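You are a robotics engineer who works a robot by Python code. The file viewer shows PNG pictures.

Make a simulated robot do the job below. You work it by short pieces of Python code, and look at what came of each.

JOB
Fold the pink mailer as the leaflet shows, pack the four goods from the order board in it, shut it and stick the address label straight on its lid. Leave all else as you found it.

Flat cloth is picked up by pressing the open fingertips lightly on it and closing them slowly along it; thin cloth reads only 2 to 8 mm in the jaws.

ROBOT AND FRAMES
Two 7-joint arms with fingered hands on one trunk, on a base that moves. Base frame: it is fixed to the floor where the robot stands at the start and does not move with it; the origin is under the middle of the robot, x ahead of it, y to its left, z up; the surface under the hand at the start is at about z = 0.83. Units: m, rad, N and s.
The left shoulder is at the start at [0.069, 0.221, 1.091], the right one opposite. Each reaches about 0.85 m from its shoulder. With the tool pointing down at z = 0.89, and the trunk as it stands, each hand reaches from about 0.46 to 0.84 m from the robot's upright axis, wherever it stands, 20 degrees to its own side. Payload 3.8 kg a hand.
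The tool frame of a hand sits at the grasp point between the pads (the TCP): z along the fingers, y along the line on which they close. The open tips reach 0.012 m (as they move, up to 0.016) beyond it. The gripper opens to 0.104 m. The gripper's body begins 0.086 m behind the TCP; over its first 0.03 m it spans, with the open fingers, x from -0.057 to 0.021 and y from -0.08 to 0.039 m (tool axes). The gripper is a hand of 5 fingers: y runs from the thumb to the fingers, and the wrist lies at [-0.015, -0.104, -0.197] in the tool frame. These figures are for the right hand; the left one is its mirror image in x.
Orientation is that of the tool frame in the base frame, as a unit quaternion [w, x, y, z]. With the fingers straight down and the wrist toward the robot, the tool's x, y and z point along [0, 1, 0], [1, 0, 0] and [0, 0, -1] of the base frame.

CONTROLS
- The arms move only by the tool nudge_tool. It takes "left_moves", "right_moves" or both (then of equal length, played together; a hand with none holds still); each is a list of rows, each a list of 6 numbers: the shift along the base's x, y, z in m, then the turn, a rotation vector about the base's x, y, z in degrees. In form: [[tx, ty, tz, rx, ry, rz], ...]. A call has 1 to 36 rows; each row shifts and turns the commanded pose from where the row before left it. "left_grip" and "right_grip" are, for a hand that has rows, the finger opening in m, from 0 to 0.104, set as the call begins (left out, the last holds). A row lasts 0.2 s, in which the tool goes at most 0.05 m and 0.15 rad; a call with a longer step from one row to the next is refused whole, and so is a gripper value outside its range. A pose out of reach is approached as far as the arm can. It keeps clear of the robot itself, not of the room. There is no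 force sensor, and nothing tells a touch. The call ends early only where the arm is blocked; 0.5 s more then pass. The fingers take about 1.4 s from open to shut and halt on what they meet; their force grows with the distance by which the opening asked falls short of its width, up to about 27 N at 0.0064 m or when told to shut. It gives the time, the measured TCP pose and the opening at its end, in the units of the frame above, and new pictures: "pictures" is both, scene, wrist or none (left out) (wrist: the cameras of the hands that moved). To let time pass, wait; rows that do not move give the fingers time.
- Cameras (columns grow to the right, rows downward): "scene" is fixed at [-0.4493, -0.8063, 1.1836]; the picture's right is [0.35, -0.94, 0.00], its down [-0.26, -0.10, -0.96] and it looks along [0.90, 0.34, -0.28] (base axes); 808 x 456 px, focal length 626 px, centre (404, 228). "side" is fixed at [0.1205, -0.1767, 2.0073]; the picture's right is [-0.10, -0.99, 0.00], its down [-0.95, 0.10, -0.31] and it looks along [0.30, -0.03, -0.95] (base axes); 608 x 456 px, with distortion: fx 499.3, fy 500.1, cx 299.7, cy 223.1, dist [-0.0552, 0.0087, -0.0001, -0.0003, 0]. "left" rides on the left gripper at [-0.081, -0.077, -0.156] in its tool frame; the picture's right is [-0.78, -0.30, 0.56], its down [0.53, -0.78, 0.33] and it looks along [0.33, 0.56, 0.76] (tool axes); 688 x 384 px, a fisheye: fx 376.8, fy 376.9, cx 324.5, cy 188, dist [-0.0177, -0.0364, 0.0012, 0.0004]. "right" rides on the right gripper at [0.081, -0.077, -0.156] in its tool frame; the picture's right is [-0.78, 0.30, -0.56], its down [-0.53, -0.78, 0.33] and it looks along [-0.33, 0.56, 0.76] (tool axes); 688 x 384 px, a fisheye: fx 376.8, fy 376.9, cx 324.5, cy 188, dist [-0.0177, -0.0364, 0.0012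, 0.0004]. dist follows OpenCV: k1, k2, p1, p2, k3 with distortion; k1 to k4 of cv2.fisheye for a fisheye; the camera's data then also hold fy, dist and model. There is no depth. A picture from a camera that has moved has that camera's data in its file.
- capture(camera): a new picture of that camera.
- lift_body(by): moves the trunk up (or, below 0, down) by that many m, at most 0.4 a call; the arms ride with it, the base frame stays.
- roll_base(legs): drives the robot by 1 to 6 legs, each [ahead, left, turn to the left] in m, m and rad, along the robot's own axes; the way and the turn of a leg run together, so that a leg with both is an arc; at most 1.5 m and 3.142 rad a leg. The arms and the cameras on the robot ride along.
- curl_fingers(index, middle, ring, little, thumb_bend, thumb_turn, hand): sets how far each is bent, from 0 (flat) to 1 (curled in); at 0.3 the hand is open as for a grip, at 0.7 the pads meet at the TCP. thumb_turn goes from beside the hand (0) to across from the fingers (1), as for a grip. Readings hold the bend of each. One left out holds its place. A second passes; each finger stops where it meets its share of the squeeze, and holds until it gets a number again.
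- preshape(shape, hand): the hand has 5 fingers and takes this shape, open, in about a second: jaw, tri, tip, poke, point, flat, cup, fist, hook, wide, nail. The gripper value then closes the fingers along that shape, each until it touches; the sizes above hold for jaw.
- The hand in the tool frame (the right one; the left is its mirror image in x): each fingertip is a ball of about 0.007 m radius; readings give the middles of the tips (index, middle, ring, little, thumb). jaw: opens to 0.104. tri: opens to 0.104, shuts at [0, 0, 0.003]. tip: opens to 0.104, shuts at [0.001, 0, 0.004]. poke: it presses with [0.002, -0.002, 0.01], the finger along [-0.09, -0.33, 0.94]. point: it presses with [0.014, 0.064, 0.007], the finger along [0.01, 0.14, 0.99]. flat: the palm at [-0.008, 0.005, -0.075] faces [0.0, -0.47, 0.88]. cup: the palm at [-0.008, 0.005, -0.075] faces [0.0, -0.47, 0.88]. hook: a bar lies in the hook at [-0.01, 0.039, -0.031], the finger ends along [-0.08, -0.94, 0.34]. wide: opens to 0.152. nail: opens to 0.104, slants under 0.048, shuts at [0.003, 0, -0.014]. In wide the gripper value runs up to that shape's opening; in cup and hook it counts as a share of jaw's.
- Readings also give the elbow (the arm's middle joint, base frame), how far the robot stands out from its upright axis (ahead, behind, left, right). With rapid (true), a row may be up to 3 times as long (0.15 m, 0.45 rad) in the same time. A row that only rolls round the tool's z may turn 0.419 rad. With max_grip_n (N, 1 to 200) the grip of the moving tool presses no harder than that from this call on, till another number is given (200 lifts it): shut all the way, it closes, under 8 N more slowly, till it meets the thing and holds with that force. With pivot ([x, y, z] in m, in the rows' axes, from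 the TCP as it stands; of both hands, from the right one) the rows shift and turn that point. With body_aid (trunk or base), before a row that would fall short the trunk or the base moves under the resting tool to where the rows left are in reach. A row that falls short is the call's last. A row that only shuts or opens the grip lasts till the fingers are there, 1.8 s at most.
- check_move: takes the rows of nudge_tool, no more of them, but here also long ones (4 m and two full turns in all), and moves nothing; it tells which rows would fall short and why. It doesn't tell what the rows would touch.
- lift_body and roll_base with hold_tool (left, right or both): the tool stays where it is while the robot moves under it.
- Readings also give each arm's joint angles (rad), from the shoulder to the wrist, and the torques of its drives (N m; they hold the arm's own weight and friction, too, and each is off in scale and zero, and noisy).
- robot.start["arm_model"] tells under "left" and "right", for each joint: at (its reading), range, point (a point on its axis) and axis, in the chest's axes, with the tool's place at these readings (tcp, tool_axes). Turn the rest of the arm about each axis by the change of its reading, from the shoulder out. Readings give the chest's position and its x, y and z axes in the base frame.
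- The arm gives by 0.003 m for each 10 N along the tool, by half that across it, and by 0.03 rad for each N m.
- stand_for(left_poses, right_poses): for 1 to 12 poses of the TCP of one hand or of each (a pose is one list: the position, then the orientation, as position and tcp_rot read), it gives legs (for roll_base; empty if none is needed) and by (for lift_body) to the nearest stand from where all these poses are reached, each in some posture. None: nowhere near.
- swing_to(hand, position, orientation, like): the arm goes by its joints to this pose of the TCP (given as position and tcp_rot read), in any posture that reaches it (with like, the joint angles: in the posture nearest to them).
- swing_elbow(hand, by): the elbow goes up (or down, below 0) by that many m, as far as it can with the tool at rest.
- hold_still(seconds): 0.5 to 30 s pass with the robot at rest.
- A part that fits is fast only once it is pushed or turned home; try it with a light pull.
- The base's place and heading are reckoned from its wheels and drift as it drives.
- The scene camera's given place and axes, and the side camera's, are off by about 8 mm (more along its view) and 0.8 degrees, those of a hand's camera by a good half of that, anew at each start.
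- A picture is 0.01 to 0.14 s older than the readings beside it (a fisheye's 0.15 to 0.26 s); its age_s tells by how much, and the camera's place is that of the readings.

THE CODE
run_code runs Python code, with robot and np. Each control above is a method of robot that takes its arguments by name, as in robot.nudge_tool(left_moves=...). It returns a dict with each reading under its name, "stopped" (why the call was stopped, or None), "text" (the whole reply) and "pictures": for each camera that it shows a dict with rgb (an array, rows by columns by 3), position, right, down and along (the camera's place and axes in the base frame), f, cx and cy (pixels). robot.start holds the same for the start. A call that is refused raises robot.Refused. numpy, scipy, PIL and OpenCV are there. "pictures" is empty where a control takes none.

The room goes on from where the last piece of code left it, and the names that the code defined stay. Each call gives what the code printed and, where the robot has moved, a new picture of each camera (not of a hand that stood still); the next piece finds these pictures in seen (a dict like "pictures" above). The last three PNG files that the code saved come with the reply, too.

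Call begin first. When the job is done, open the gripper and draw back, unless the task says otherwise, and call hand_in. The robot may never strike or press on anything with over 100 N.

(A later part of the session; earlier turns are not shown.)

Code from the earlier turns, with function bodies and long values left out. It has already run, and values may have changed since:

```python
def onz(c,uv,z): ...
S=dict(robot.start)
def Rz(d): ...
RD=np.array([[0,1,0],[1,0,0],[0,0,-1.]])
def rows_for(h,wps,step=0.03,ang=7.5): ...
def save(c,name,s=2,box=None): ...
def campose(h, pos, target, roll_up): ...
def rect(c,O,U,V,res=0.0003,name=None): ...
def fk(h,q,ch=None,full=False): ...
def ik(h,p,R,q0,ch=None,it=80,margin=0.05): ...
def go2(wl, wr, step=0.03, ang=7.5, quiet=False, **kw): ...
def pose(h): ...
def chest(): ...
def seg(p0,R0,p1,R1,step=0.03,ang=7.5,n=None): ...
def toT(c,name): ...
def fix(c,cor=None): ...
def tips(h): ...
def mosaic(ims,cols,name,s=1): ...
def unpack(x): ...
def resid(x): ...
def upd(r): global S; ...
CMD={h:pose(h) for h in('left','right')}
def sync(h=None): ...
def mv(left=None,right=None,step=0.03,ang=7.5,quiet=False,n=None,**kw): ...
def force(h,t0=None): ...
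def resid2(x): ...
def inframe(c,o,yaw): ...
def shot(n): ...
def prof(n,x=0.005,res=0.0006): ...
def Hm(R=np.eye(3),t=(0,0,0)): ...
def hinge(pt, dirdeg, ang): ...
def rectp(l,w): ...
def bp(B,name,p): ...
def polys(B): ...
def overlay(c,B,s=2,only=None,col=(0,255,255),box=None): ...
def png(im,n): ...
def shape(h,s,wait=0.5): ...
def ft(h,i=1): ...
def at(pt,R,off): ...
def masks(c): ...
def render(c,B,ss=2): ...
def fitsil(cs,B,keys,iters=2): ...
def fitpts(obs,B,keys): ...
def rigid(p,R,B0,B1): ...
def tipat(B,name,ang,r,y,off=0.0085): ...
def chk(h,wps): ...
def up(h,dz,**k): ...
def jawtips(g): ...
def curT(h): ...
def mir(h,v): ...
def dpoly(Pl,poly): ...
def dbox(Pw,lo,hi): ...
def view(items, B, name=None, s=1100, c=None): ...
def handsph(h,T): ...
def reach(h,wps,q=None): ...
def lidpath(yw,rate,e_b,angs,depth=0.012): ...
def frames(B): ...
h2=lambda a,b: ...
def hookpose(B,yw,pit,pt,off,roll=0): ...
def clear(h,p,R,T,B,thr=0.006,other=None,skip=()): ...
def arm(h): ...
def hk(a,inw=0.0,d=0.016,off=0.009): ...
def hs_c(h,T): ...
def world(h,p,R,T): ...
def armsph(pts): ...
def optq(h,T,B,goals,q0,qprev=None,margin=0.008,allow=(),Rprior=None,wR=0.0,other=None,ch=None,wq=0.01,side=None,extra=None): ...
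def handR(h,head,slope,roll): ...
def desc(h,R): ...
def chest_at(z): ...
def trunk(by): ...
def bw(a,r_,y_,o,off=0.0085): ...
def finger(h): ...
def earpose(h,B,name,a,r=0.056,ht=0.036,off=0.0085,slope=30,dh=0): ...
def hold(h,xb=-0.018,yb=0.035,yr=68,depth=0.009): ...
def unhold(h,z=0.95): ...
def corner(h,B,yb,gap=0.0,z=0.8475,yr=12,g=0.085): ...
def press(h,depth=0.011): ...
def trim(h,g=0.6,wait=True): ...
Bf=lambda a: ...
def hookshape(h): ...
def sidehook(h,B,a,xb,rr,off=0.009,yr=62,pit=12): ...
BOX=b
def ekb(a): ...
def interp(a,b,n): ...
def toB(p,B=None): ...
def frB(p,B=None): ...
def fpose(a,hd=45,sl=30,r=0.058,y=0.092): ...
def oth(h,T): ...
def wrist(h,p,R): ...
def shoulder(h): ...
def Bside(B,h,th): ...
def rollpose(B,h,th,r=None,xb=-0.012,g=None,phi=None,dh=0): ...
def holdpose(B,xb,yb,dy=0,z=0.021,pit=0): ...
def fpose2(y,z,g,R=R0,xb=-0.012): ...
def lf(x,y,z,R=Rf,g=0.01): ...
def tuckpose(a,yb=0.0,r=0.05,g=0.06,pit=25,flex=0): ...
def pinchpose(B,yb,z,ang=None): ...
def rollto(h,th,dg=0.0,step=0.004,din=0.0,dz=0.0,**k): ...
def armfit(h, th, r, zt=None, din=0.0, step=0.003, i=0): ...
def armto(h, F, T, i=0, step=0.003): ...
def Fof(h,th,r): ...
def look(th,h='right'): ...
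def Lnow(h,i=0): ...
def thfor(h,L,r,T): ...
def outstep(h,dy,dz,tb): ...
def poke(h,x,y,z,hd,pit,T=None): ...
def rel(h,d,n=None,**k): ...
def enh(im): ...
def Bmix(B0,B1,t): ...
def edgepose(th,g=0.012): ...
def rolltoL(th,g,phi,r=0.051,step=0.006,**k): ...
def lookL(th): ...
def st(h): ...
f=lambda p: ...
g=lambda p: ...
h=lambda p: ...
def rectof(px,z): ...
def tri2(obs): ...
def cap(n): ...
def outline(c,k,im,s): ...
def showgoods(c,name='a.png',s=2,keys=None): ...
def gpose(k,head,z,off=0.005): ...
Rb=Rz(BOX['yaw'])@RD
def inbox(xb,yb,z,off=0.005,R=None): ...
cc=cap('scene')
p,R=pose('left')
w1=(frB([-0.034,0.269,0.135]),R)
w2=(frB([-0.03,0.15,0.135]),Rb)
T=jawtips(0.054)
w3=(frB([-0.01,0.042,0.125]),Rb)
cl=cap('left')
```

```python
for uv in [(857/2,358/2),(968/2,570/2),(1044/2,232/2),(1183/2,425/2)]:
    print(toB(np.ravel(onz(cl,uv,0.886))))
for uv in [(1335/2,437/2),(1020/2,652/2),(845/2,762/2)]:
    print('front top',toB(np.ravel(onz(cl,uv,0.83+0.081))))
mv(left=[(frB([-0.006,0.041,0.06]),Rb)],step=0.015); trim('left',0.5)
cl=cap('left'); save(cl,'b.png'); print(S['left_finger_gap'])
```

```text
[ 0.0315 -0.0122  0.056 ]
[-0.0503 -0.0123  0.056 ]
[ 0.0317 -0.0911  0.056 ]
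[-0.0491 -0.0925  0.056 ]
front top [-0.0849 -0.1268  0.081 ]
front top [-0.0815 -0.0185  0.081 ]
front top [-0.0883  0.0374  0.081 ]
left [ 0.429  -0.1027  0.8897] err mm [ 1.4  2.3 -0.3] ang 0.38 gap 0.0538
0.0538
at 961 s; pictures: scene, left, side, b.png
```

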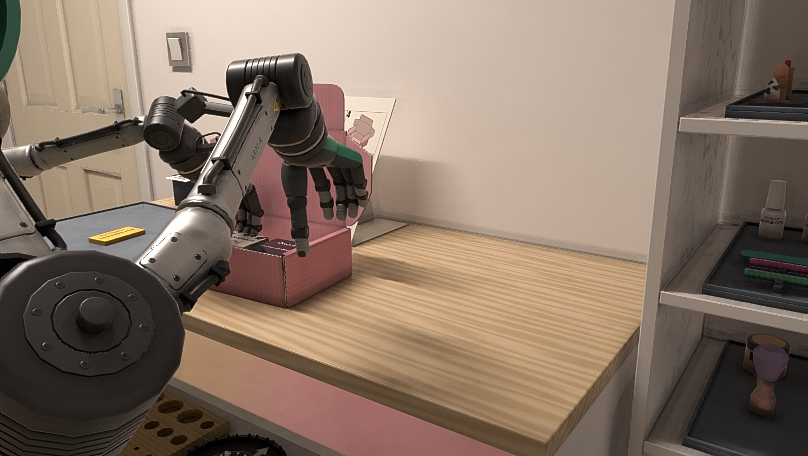

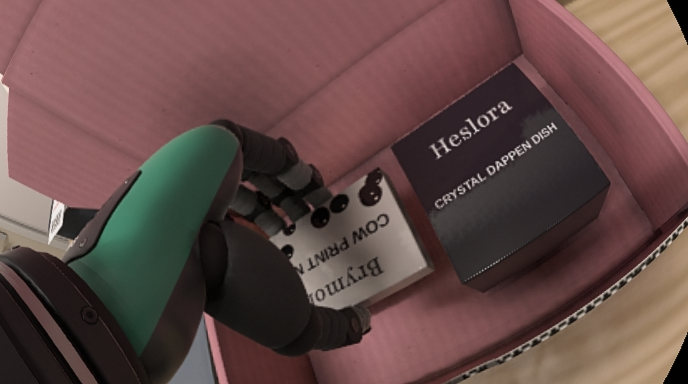

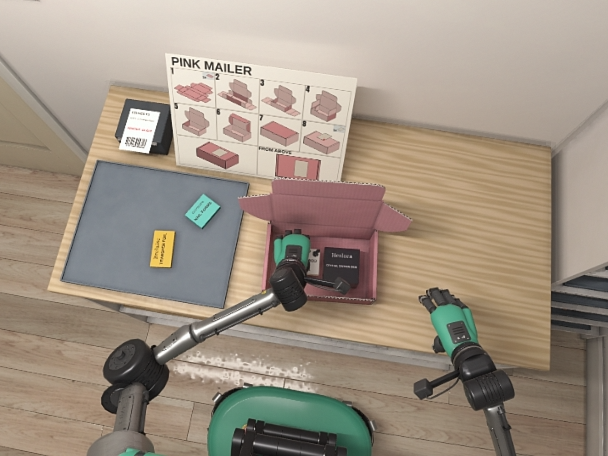

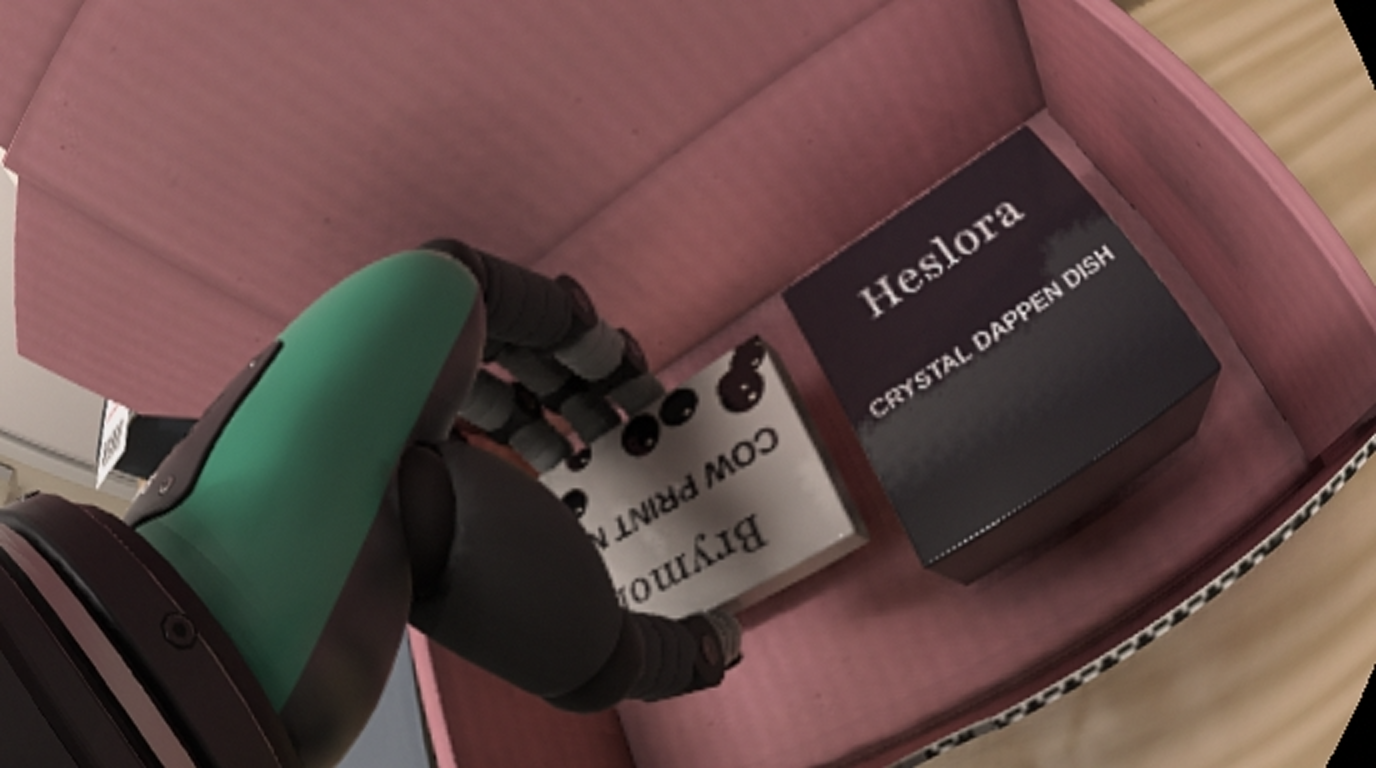

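```python
mv(left=[(frB([-0.006,0.038,0.026]),Rb)],step=0.01,quiet=True); trim('left',0.5); t0=force('left')
for dz in [-0.005,-0.003,-0.002]:
    rel('left',[0,0,dz]); print(toB(pose('left')[0]),tips('left')[:,2],force('left',t0).round(1))
cl=cap('left'); save(cl,'b.png')
```

```text
[-0.0053  0.037   0.0193] [0.8451 0.8452 0.8494 0.8613 0.8463] [ 1.  -2.1 -0.8]
[-0.005   0.0366  0.018 ] [0.8438 0.8439 0.8481 0.86   0.845 ] [ 1.8 -1.1 -2.5]
[-0.0052  0.0392  0.0149] [0.8407 0.8407 0.845  0.8569 0.8419] [ 1.2  0.5 -1.1]
at 965 s; pictures: scene, left, side, b.png
```

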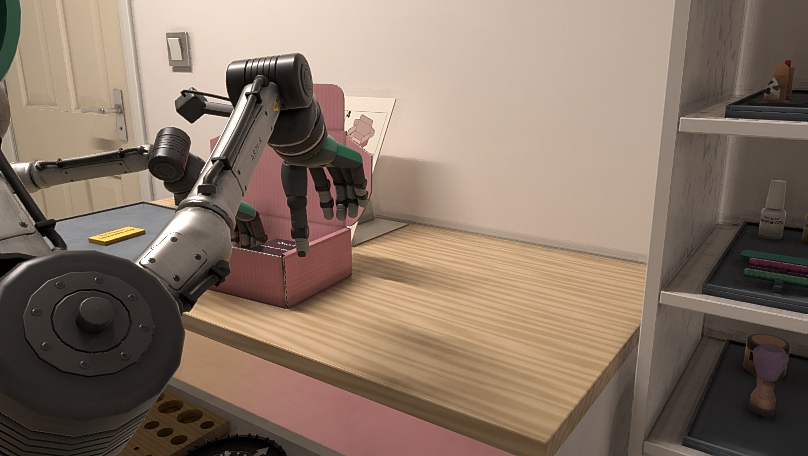

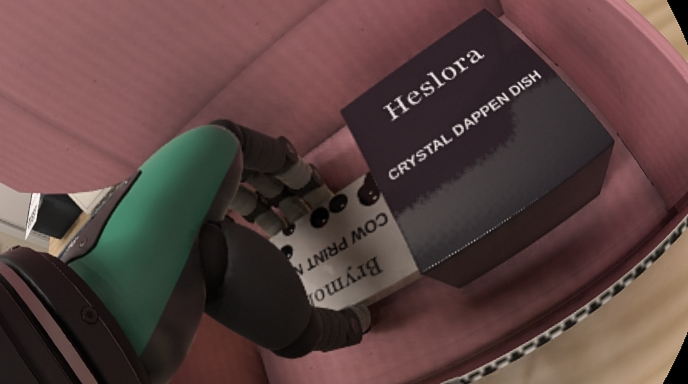

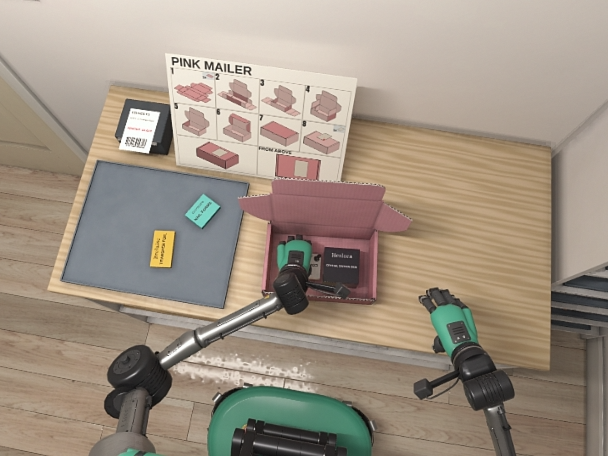

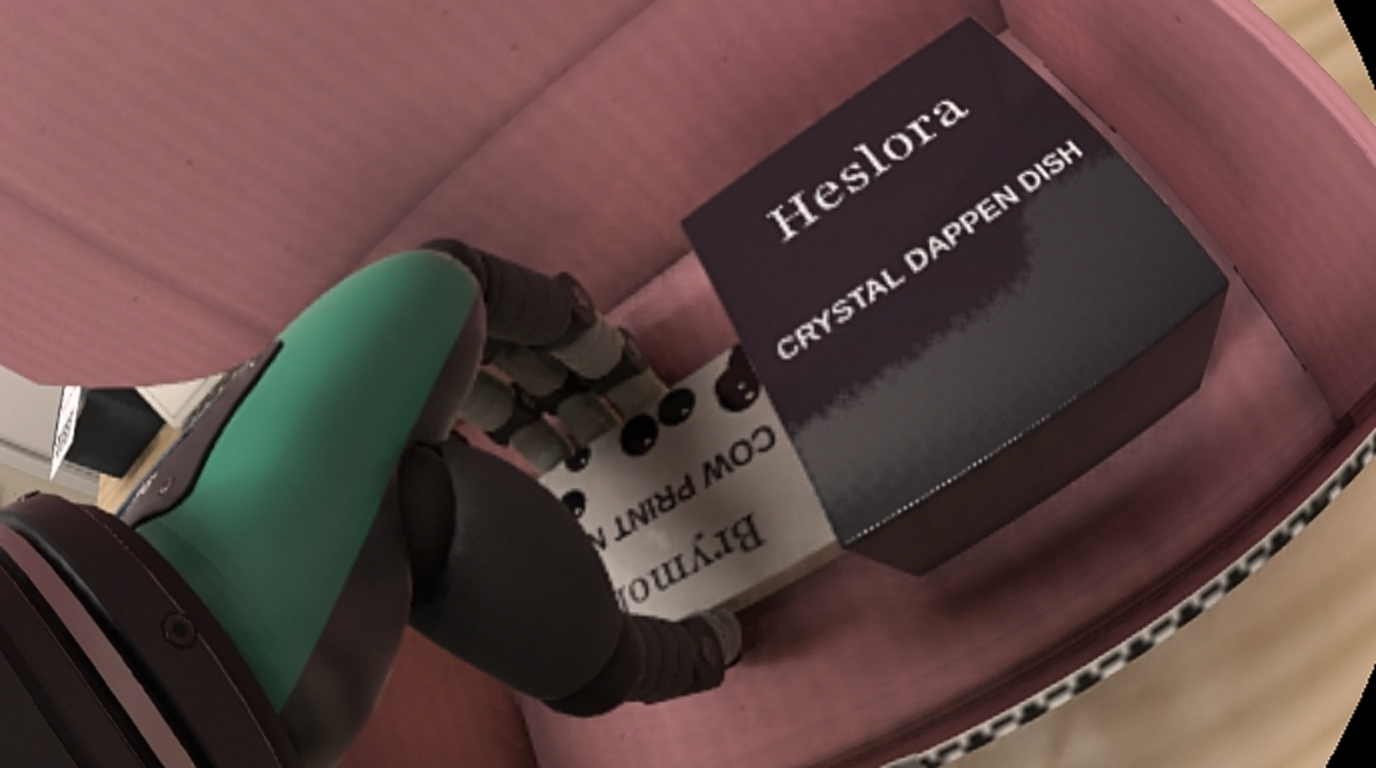

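```python
rel('left',[0,0,-0.001])
upd(robot.nudge_tool(left_moves=[[0]*6]*4,left_grip=0.068)); print(S['left_finger_gap'])
mv(left=[(frB([-0.008,0.038,0.06]),Rb),(frB([-0.02,0.04,0.13]),Rb)],step=0.015,quiet=True)
cl=cap('left'); save(cl,'b.png')
py=gpose('yellow',-82.3,0.852)
w=[(frB([-0.035,0.2,0.135]),Rz(-30)@RD),(py[0]+[0,0,0.09],py[1]),py]
chk('left',w)
print(S['left_joint angles'],S['left_elbow'] if 'left_elbow' in S else '')
```

```text
0.0674
['every row is in reach']
[0.873, 0.389, -0.923, 1.855, 0.333, -1.676, 1.018] [0.1895, 0.1227, 1.0438]
at 969 s; pictures: scene, left, side, b.png
```

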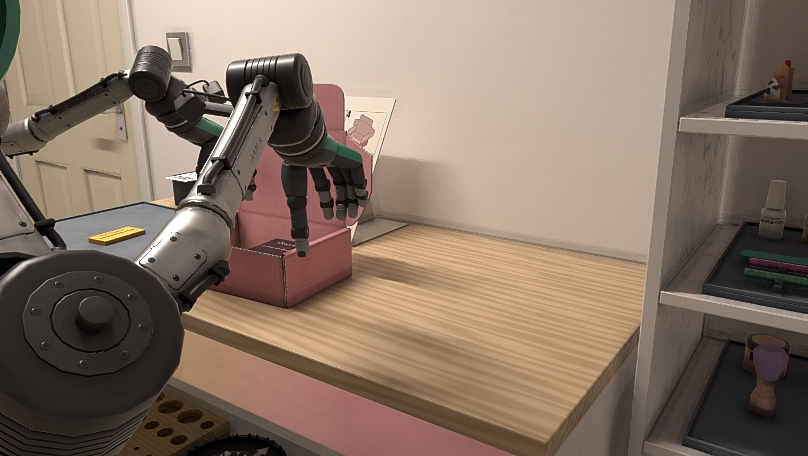

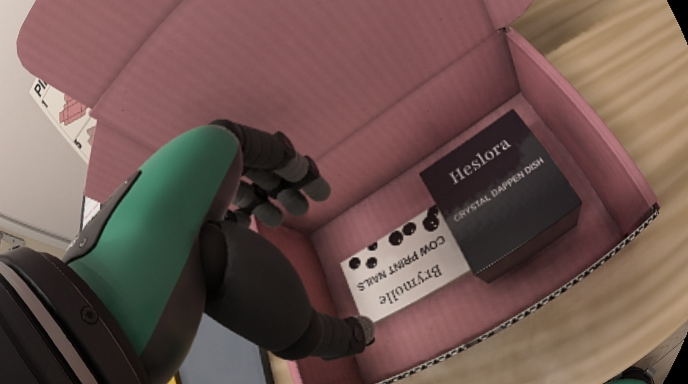

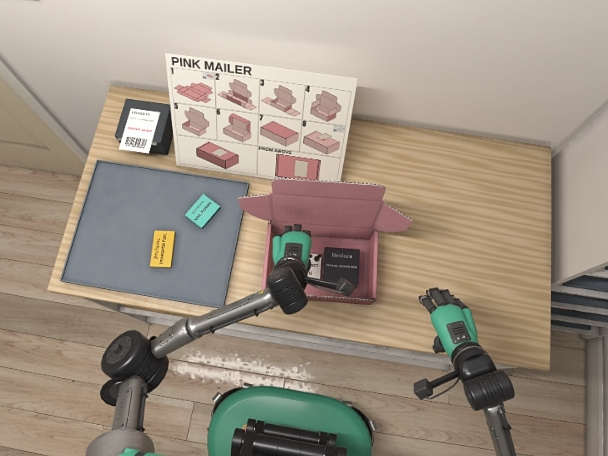

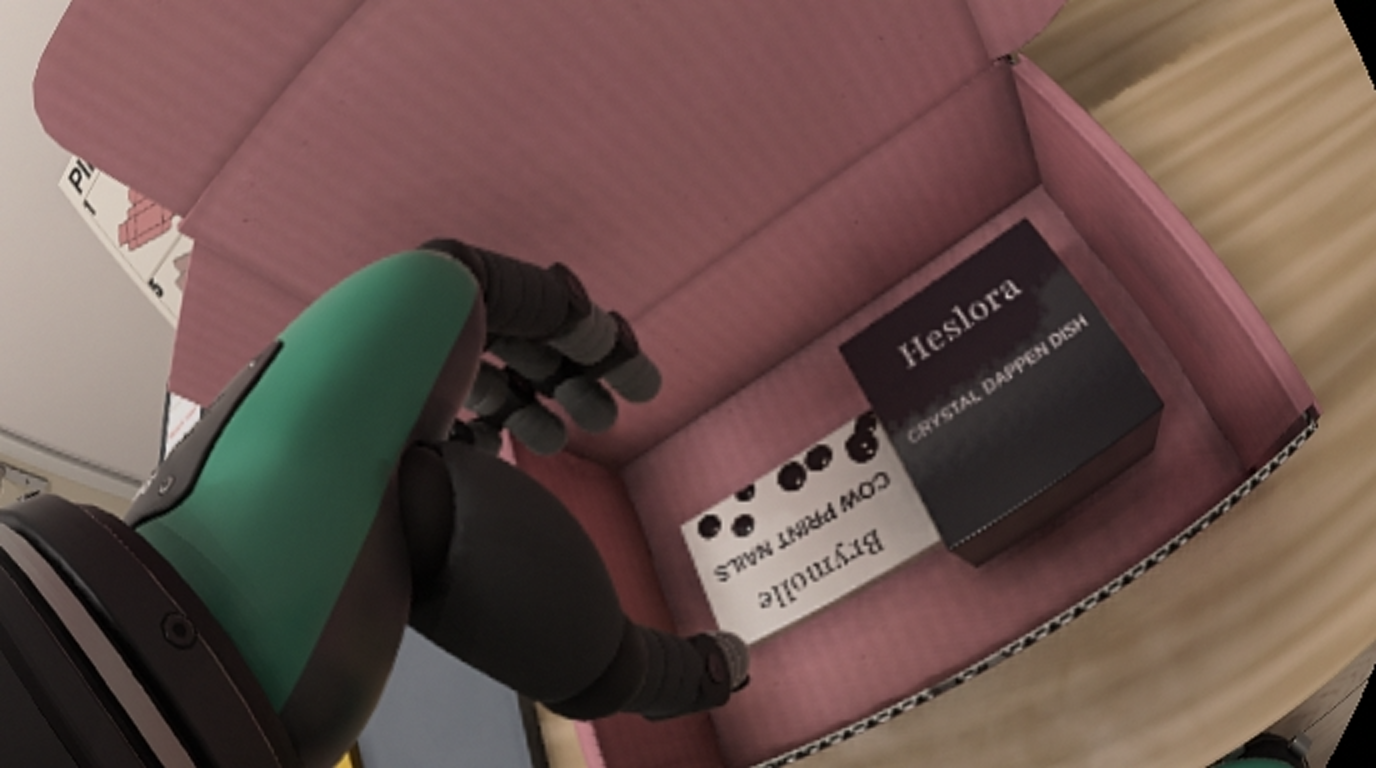

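```python
mv(left=[(frB([-0.035,0.06,0.135]),Rb),(frB([-0.035,0.2,0.135]),Rz(-30)@RD),(py[0]+[0,0,0.09],py[1]),(py[0]+[0,0,0.04],py[1])],step=0.03,ang=6,left_grip=0.074); trim('left',0.6)
cl=cap('left'); showgoods(cl,'b.png',2,['yellow','teal']); print(S['left_joint angles'],tips('left'))
```

```text
left [0.4117 0.2315 0.8911] err mm [ 0.5  0.5 -0.9] ang 0.34 gap 0.0728
[0.792, 0.915, -0.567, 1.119, 1.676, -1.522, -1.478] [[0.4124 0.1872 0.8878]
 [0.4284 0.1892 0.8869]
 [0.446  0.1909 0.8913]
 [0.4611 0.1913 0.9055]
 [0.4069 0.276  0.8877]]
at 974 s; pictures: scene, left, side, b.png
```

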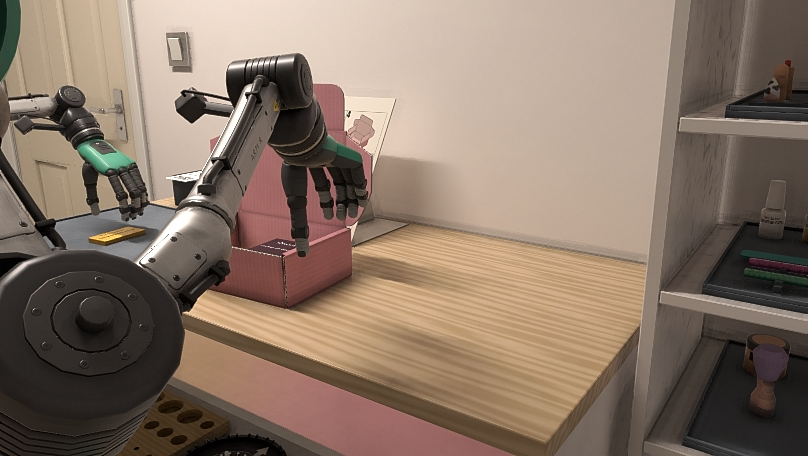

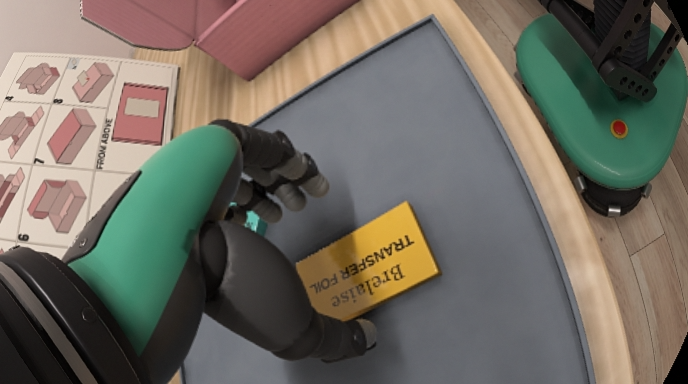

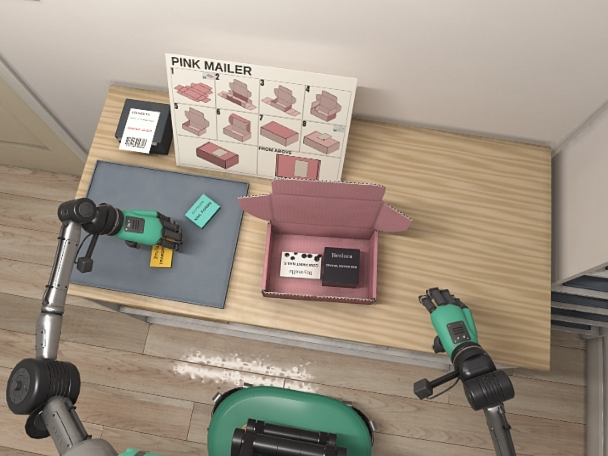

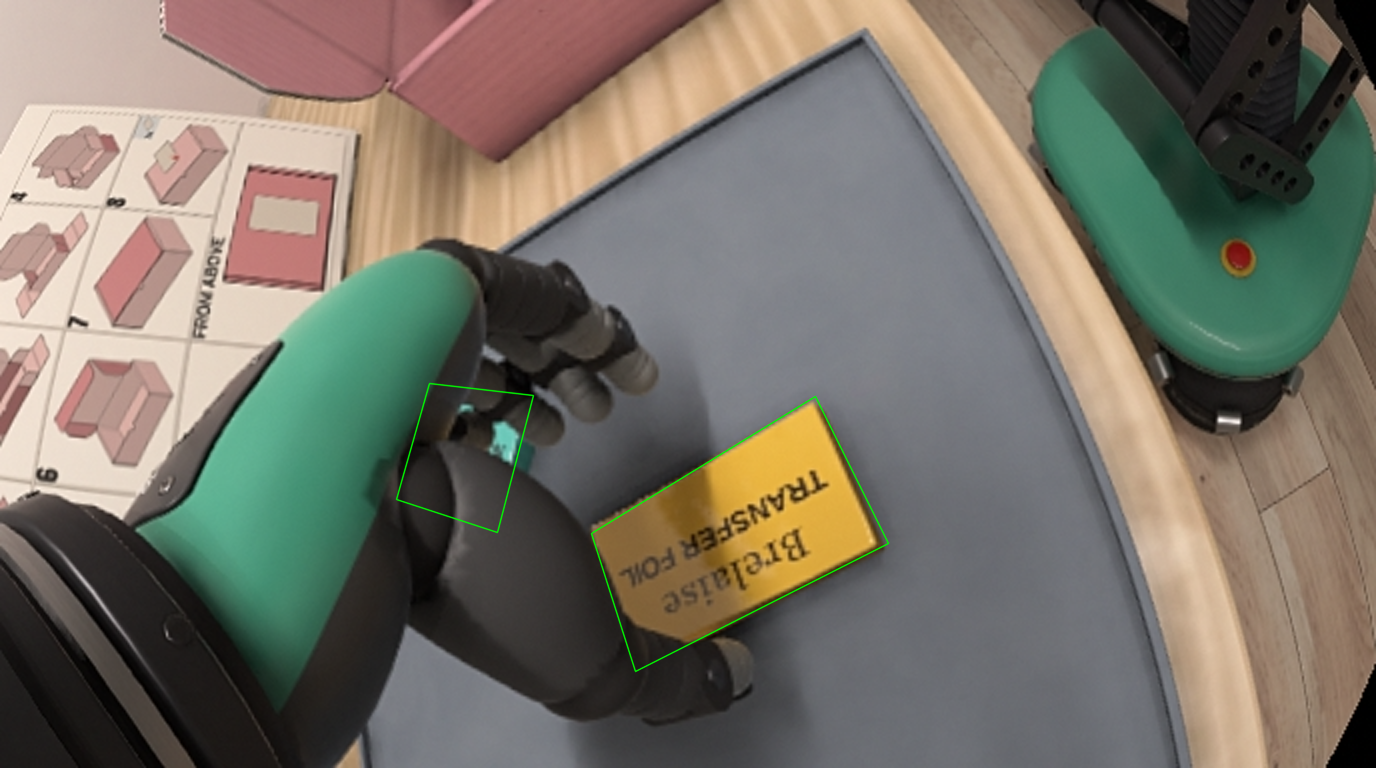

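```python
p0,R0=CMD['left']
mv(left=[([p0[0]+0.001,p0[1],0.857],None)],step=0.01,quiet=True); trim('left',0.5)
t0=force('left')
for dz in [-0.005,-0.002,-0.0015,-0.0015]:
    rel('left',[0,0,dz]); print(CMD['left'][0][2].round(4),pose('left')[0],tips('left')[:,2],force('left',t0).round(1))
cl=cap('left'); save(cl,'b.png',2)
```

```text
0.8513 [0.4124 0.2302 0.8522] [0.849  0.8481 0.8525 0.8667 0.8489] [-1.4  1.3  1.6]
0.8493 [0.4128 0.229  0.85  ] [0.8468 0.8459 0.8503 0.8645 0.8467] [-1.6  0.3  0.5]
0.8478 [0.4128 0.2289 0.8498] [0.8467 0.8479 0.8502 0.8644 0.8464] [-2.3  0.2  2.9]
0.8463 [0.4133 0.2291 0.85  ] [0.8469 0.8468 0.8506 0.8648 0.8465] [-1.6  0.9  4.3]
at 978 s; pictures: scene, left, side, b.png
```

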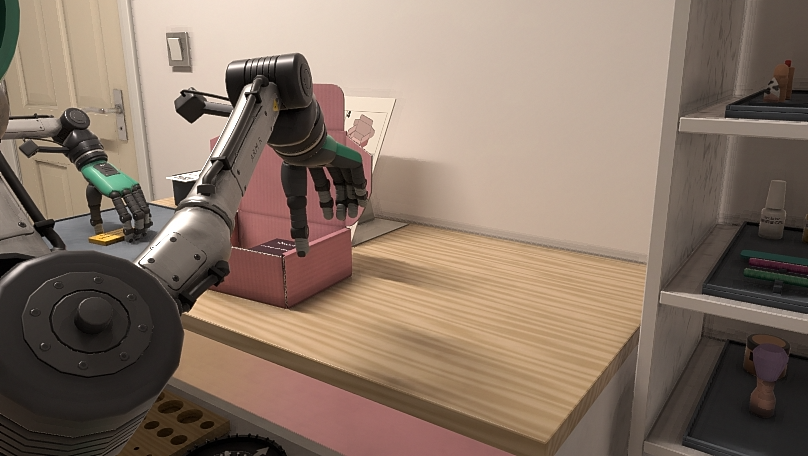

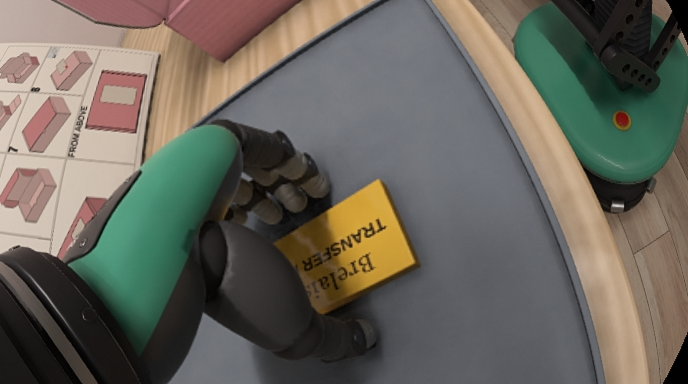

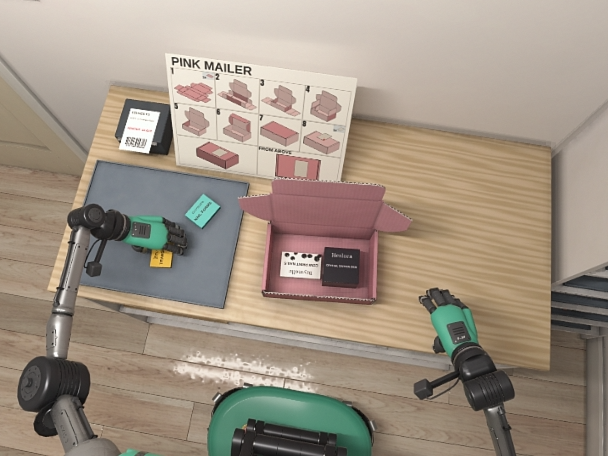

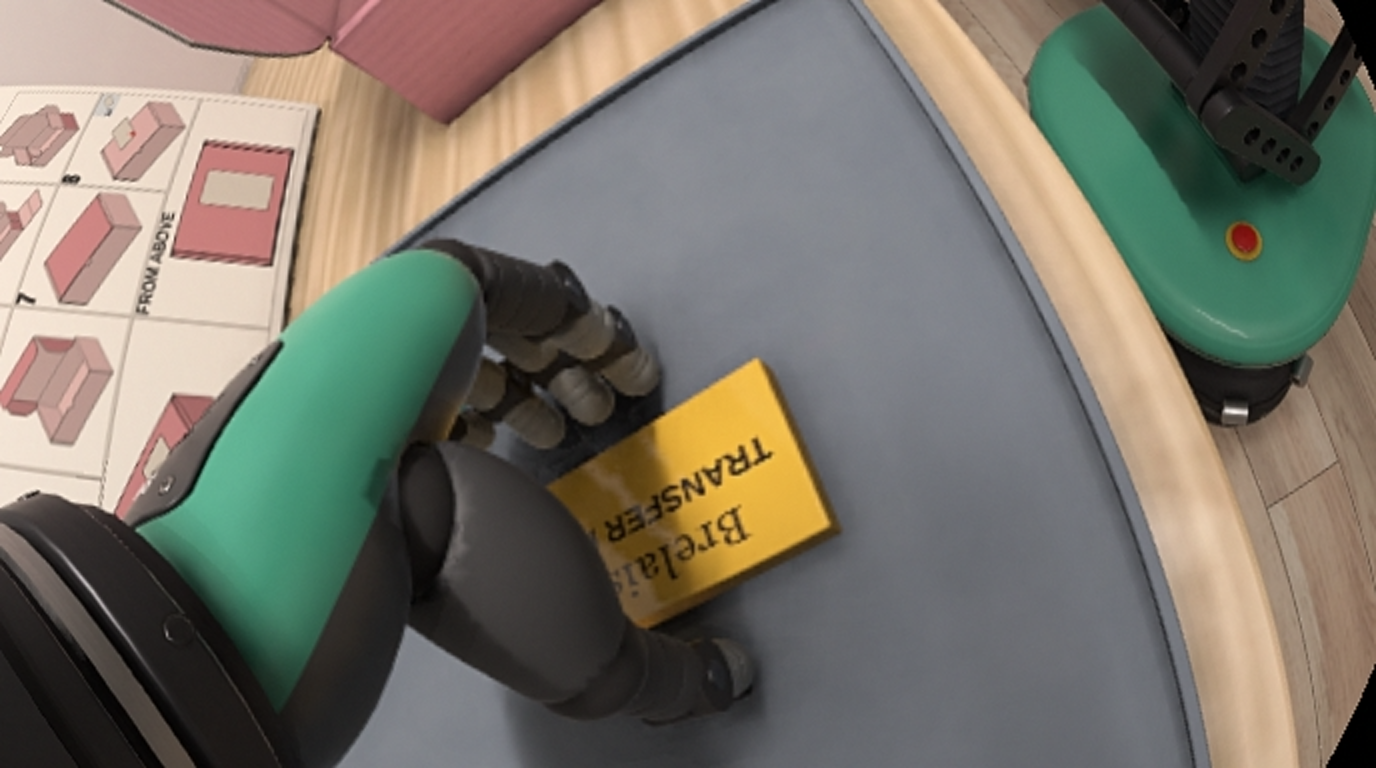

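```python
rel('left',[0,0,0.0015])
r=upd(robot.nudge_tool(left_moves=[[0]*6]*4,left_grip=0.058,max_grip_n=7)); print(S['left_finger_gap'],tips('left')[:,2],force('left',t0).round(1))
r=upd(robot.nudge_tool(left_moves=[[0]*6]*8,left_grip=0.0,max_grip_n=7)); print(S['left_finger_gap'],tips('left'),force('left',t0).round(1),S['left_bend'])
c1=cap('left')
rel('left',[0,0,0.012]); print(S['left_finger_gap'])
rel('left',[0,0,0.012]); print(S['left_finger_gap'])
cl=cap('left'); mosaic([c1,cl],2,'b.png')
cc=cap('scene'); save(cc,'c.png',5,(60,160,220,280))
```

```text
0.0513 [0.8458 0.8464 0.8494 0.8621 0.8465] [-1.1  1.   2.8]
0.0452 [[0.411  0.1989 0.8463]
 [0.4274 0.1998 0.8461]
 [0.4434 0.2037 0.8506]
 [0.4586 0.209  0.8629]
 [0.4077 0.2601 0.8479]] [ 0.1 -0.1  2.7] [0.53, 0.52, 0.53, 0.57, 0.53, 1.0]
0.0451
0.0451
at 983 s; pictures: scene, left, side, b.png, c.png
```

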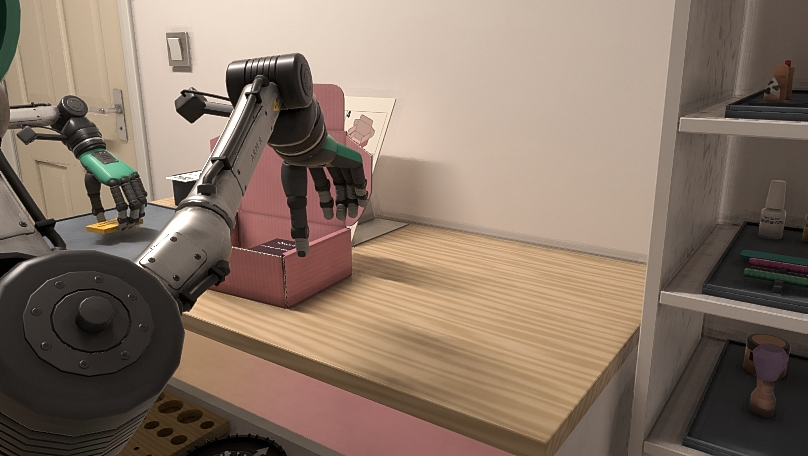

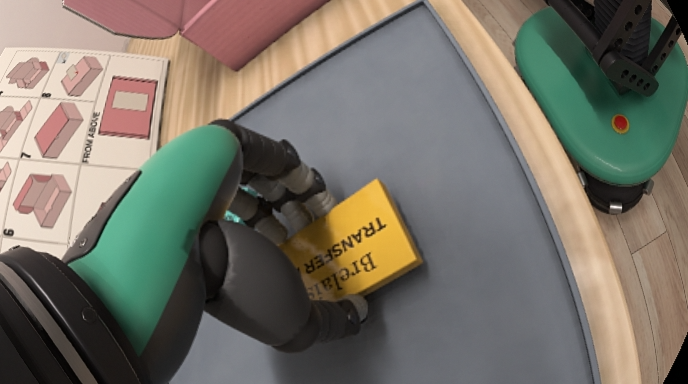

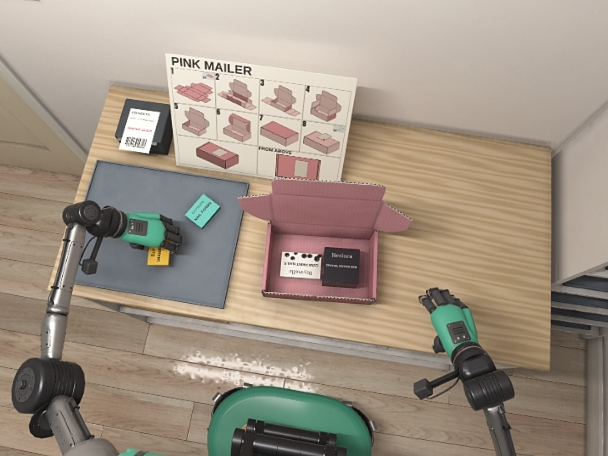

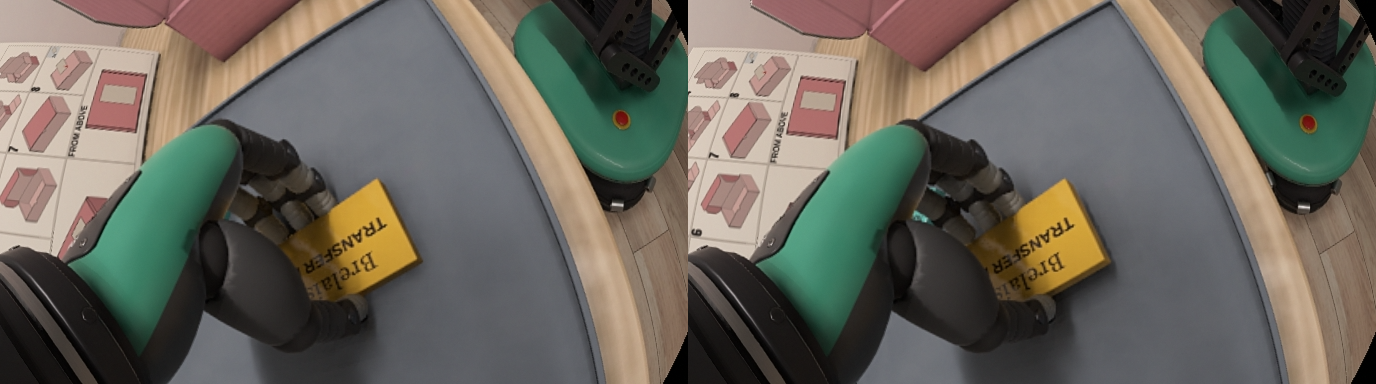

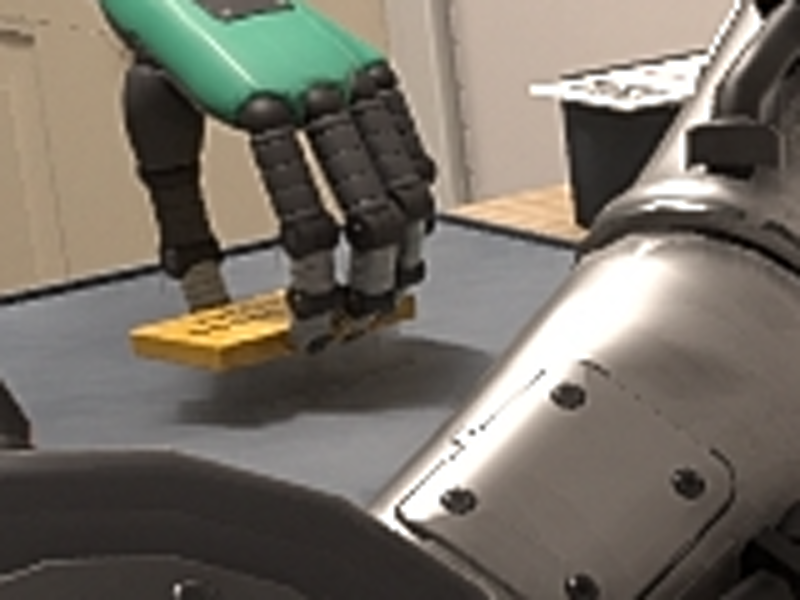

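```python
p,R=pose('left')
for uv in [(378,179),(418,258)]:
    q=np.ravel(onz(cl,uv,p[2]-0.002)); print(q, R.T@(q-p))
mv(left=[([p[0],p[1],0.955],CMD['left'][1]),(frB([-0.035,0.27,0.135]),Rz(-40)@RD),(frB([-0.03,0.15,0.135]),Rb),(frB([-0.015,0.041,0.125]),Rb),(frB([-0.008,0.041,0.065]),Rb)],step=0.02,ang=4); trim('left',0.5)
cl=cap('left'); save(cl,'b.png'); print(S['left_finger_gap'])
```

```text
[0.3772 0.202  0.8711] [-0.0379  0.022   0.0021]
[0.3697 0.2493 0.8711] [-0.0389 -0.0259  0.0019]
left [ 0.4256 -0.1061  0.8953] err mm [ 0.  -1.   0.3] ang 0.38 gap 0.0453
0.0453
at 992 s; pictures: scene, left, side, b.png
```

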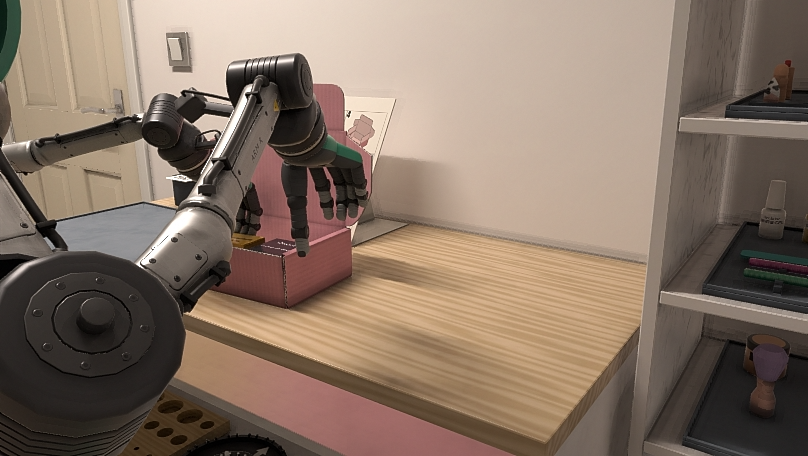

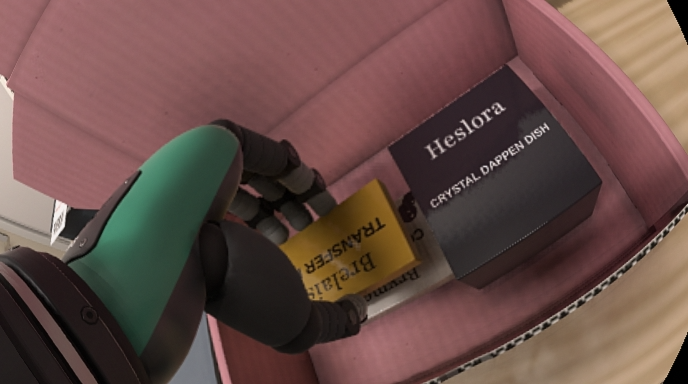

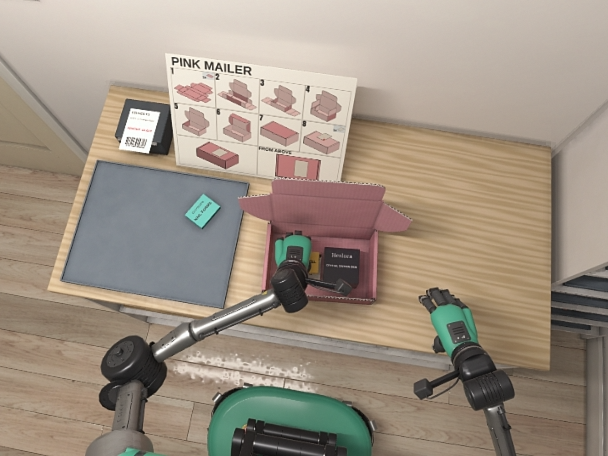

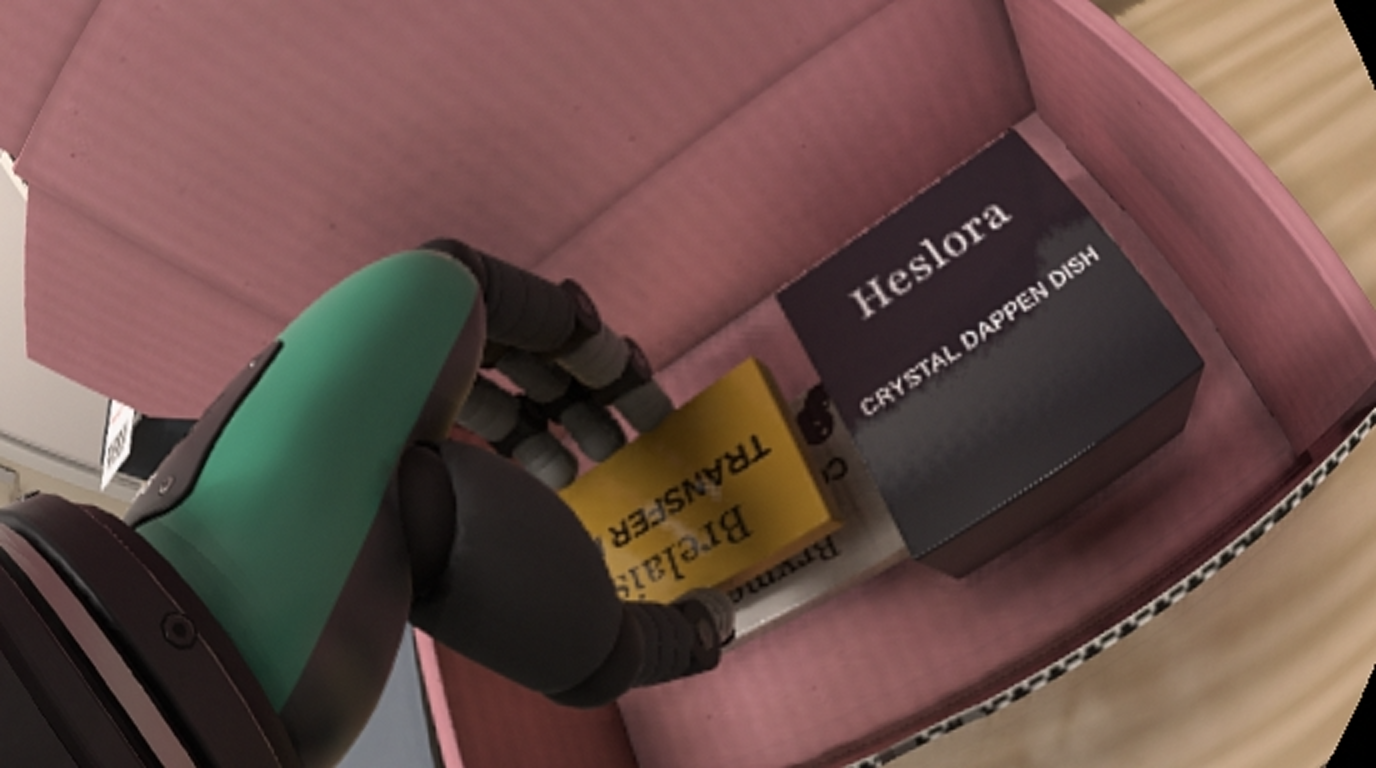

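```python
mv(left=[(frB([-0.0065,0.038,0.037]),Rb)],step=0.01,quiet=True); trim('left',0.5); t0=force('left')
for dz in [-0.005,-0.003,-0.002]:
    rel('left',[0,0,dz]); print(toB(pose('left')[0]),tips('left')[:,2],force('left',t0).round(1))
cl=cap('left'); save(cl,'b.png')
```

```text
[-0.0066  0.0374  0.0319] [0.8585 0.858  0.8622 0.8744 0.8585] [0.7 0.5 0.4]
[-0.007   0.0372  0.0305] [0.8572 0.8567 0.8609 0.8731 0.857 ] [-2.5  2.4  2.4]
[-0.0069  0.0377  0.0294] [0.8561 0.8554 0.858  0.8715 0.856 ] [-0.2  0.5  1.5]
at 995 s; pictures: scene, left, side, b.png
```

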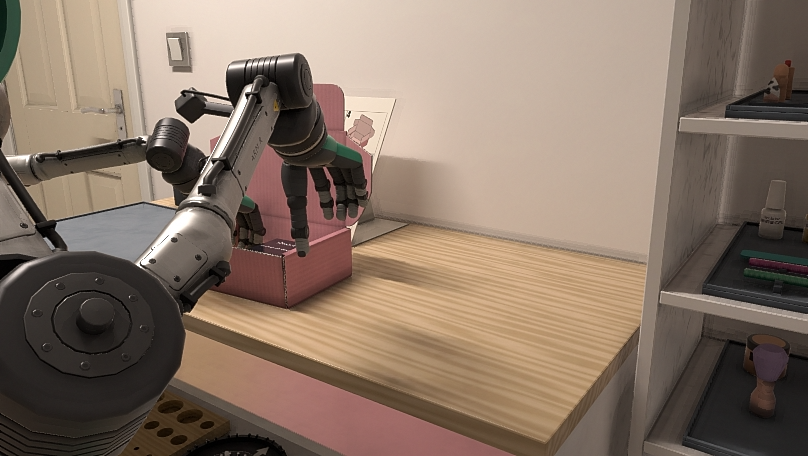

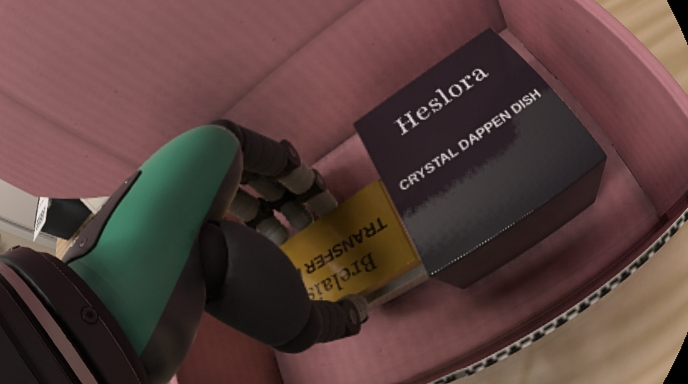

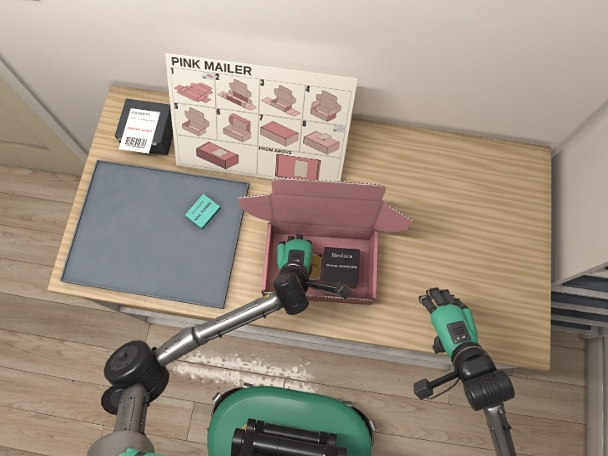

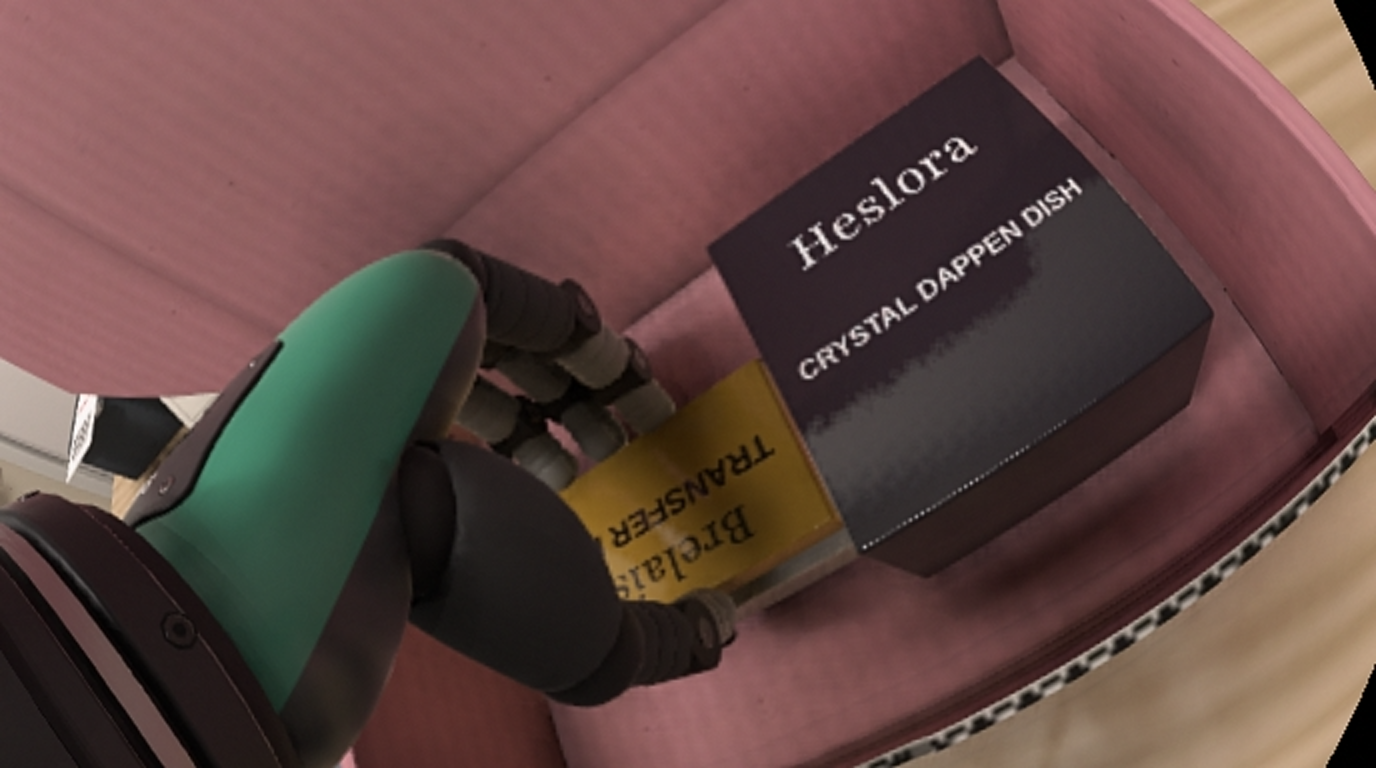

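```python
upd(robot.nudge_tool(left_moves=[[0]*6]*4,left_grip=0.062)); print(S['left_finger_gap'])
mv(left=[(frB([-0.008,0.038,0.07]),Rb),(frB([-0.02,0.04,0.13]),Rb)],step=0.015,quiet=True)
c1=cap('left')
pt=gpose('teal',-29.5,0.852)
w=[(frB([-0.035,0.06,0.135]),Rb),(frB([-0.035,0.27,0.135]),Rz(-29.5)@RD),(pt[0]+[0,0,0.09],pt[1]),(pt[0]+[0,0,0.04],pt[1])]
T=jawtips(0.09)
for i in range(len(w)-1):
    for t in (0,0.33,0.66,1):
        p_=w[i][0]*(1-t)+w[i+1][0]*t; R_=w[i][1] if t<0.5 else w[i+1][1]
        d=clear('left',p_,R_,T,BOX,thr=0.015)
        if d: print(i,t,d)
print(clear('left',pt[0],pt[1],T,BOX,thr=0.015))
if chk('left',w+[pt]):
    mv(left=w,step=0.03,ang=6,left_grip=0.062); upd(robot.nudge_tool(left_moves=[[0]*6]*3,left_grip=0.092)); trim('left',0.6)
    cl=cap('left'); showgoods(cl,'b.png',2,['teal']); print(S['left_joint angles'],tips('left'))
save(c1,'c.png',1)
```

```text
0.0617
{'index_tip/table': 11, 'middle_tip/table': 11, 'ring_tip/table': 15, 'thumb_tip/table': 13, 'index_tip/board': -1, 'middle/board': 15, 'middle_tip/board': -1, 'ring_tip/board': 3, 'thumb_tip/board': 1, 'index/goods': -6, 'index_tip/goods': -7, 'middle/goods': 3, 'middle_tip/goods': -5, 'ring/goods': 9, 'ring_tip/goods': 3, 'little_tip/goods': 11, 'thumb/goods': -3, 'thumb_tip/goods': -8}
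['every row is in reach']
left [0.5197 0.1509 0.8934] err mm [-1.  -1.   1.4] ang 0.32 gap 0.0617
[0.843, 0.766, -0.661, 1.269, 1.161, -1.04, -0.323] [[0.5626 0.1202 0.8901]
 [0.5718 0.1345 0.8892]
 [0.5806 0.1493 0.8936]
 [0.5864 0.1629 0.9112]
 [0.4724 0.1779 0.8906]]
at 1004 s; pictures: scene, left, side, b.png, c.png
```

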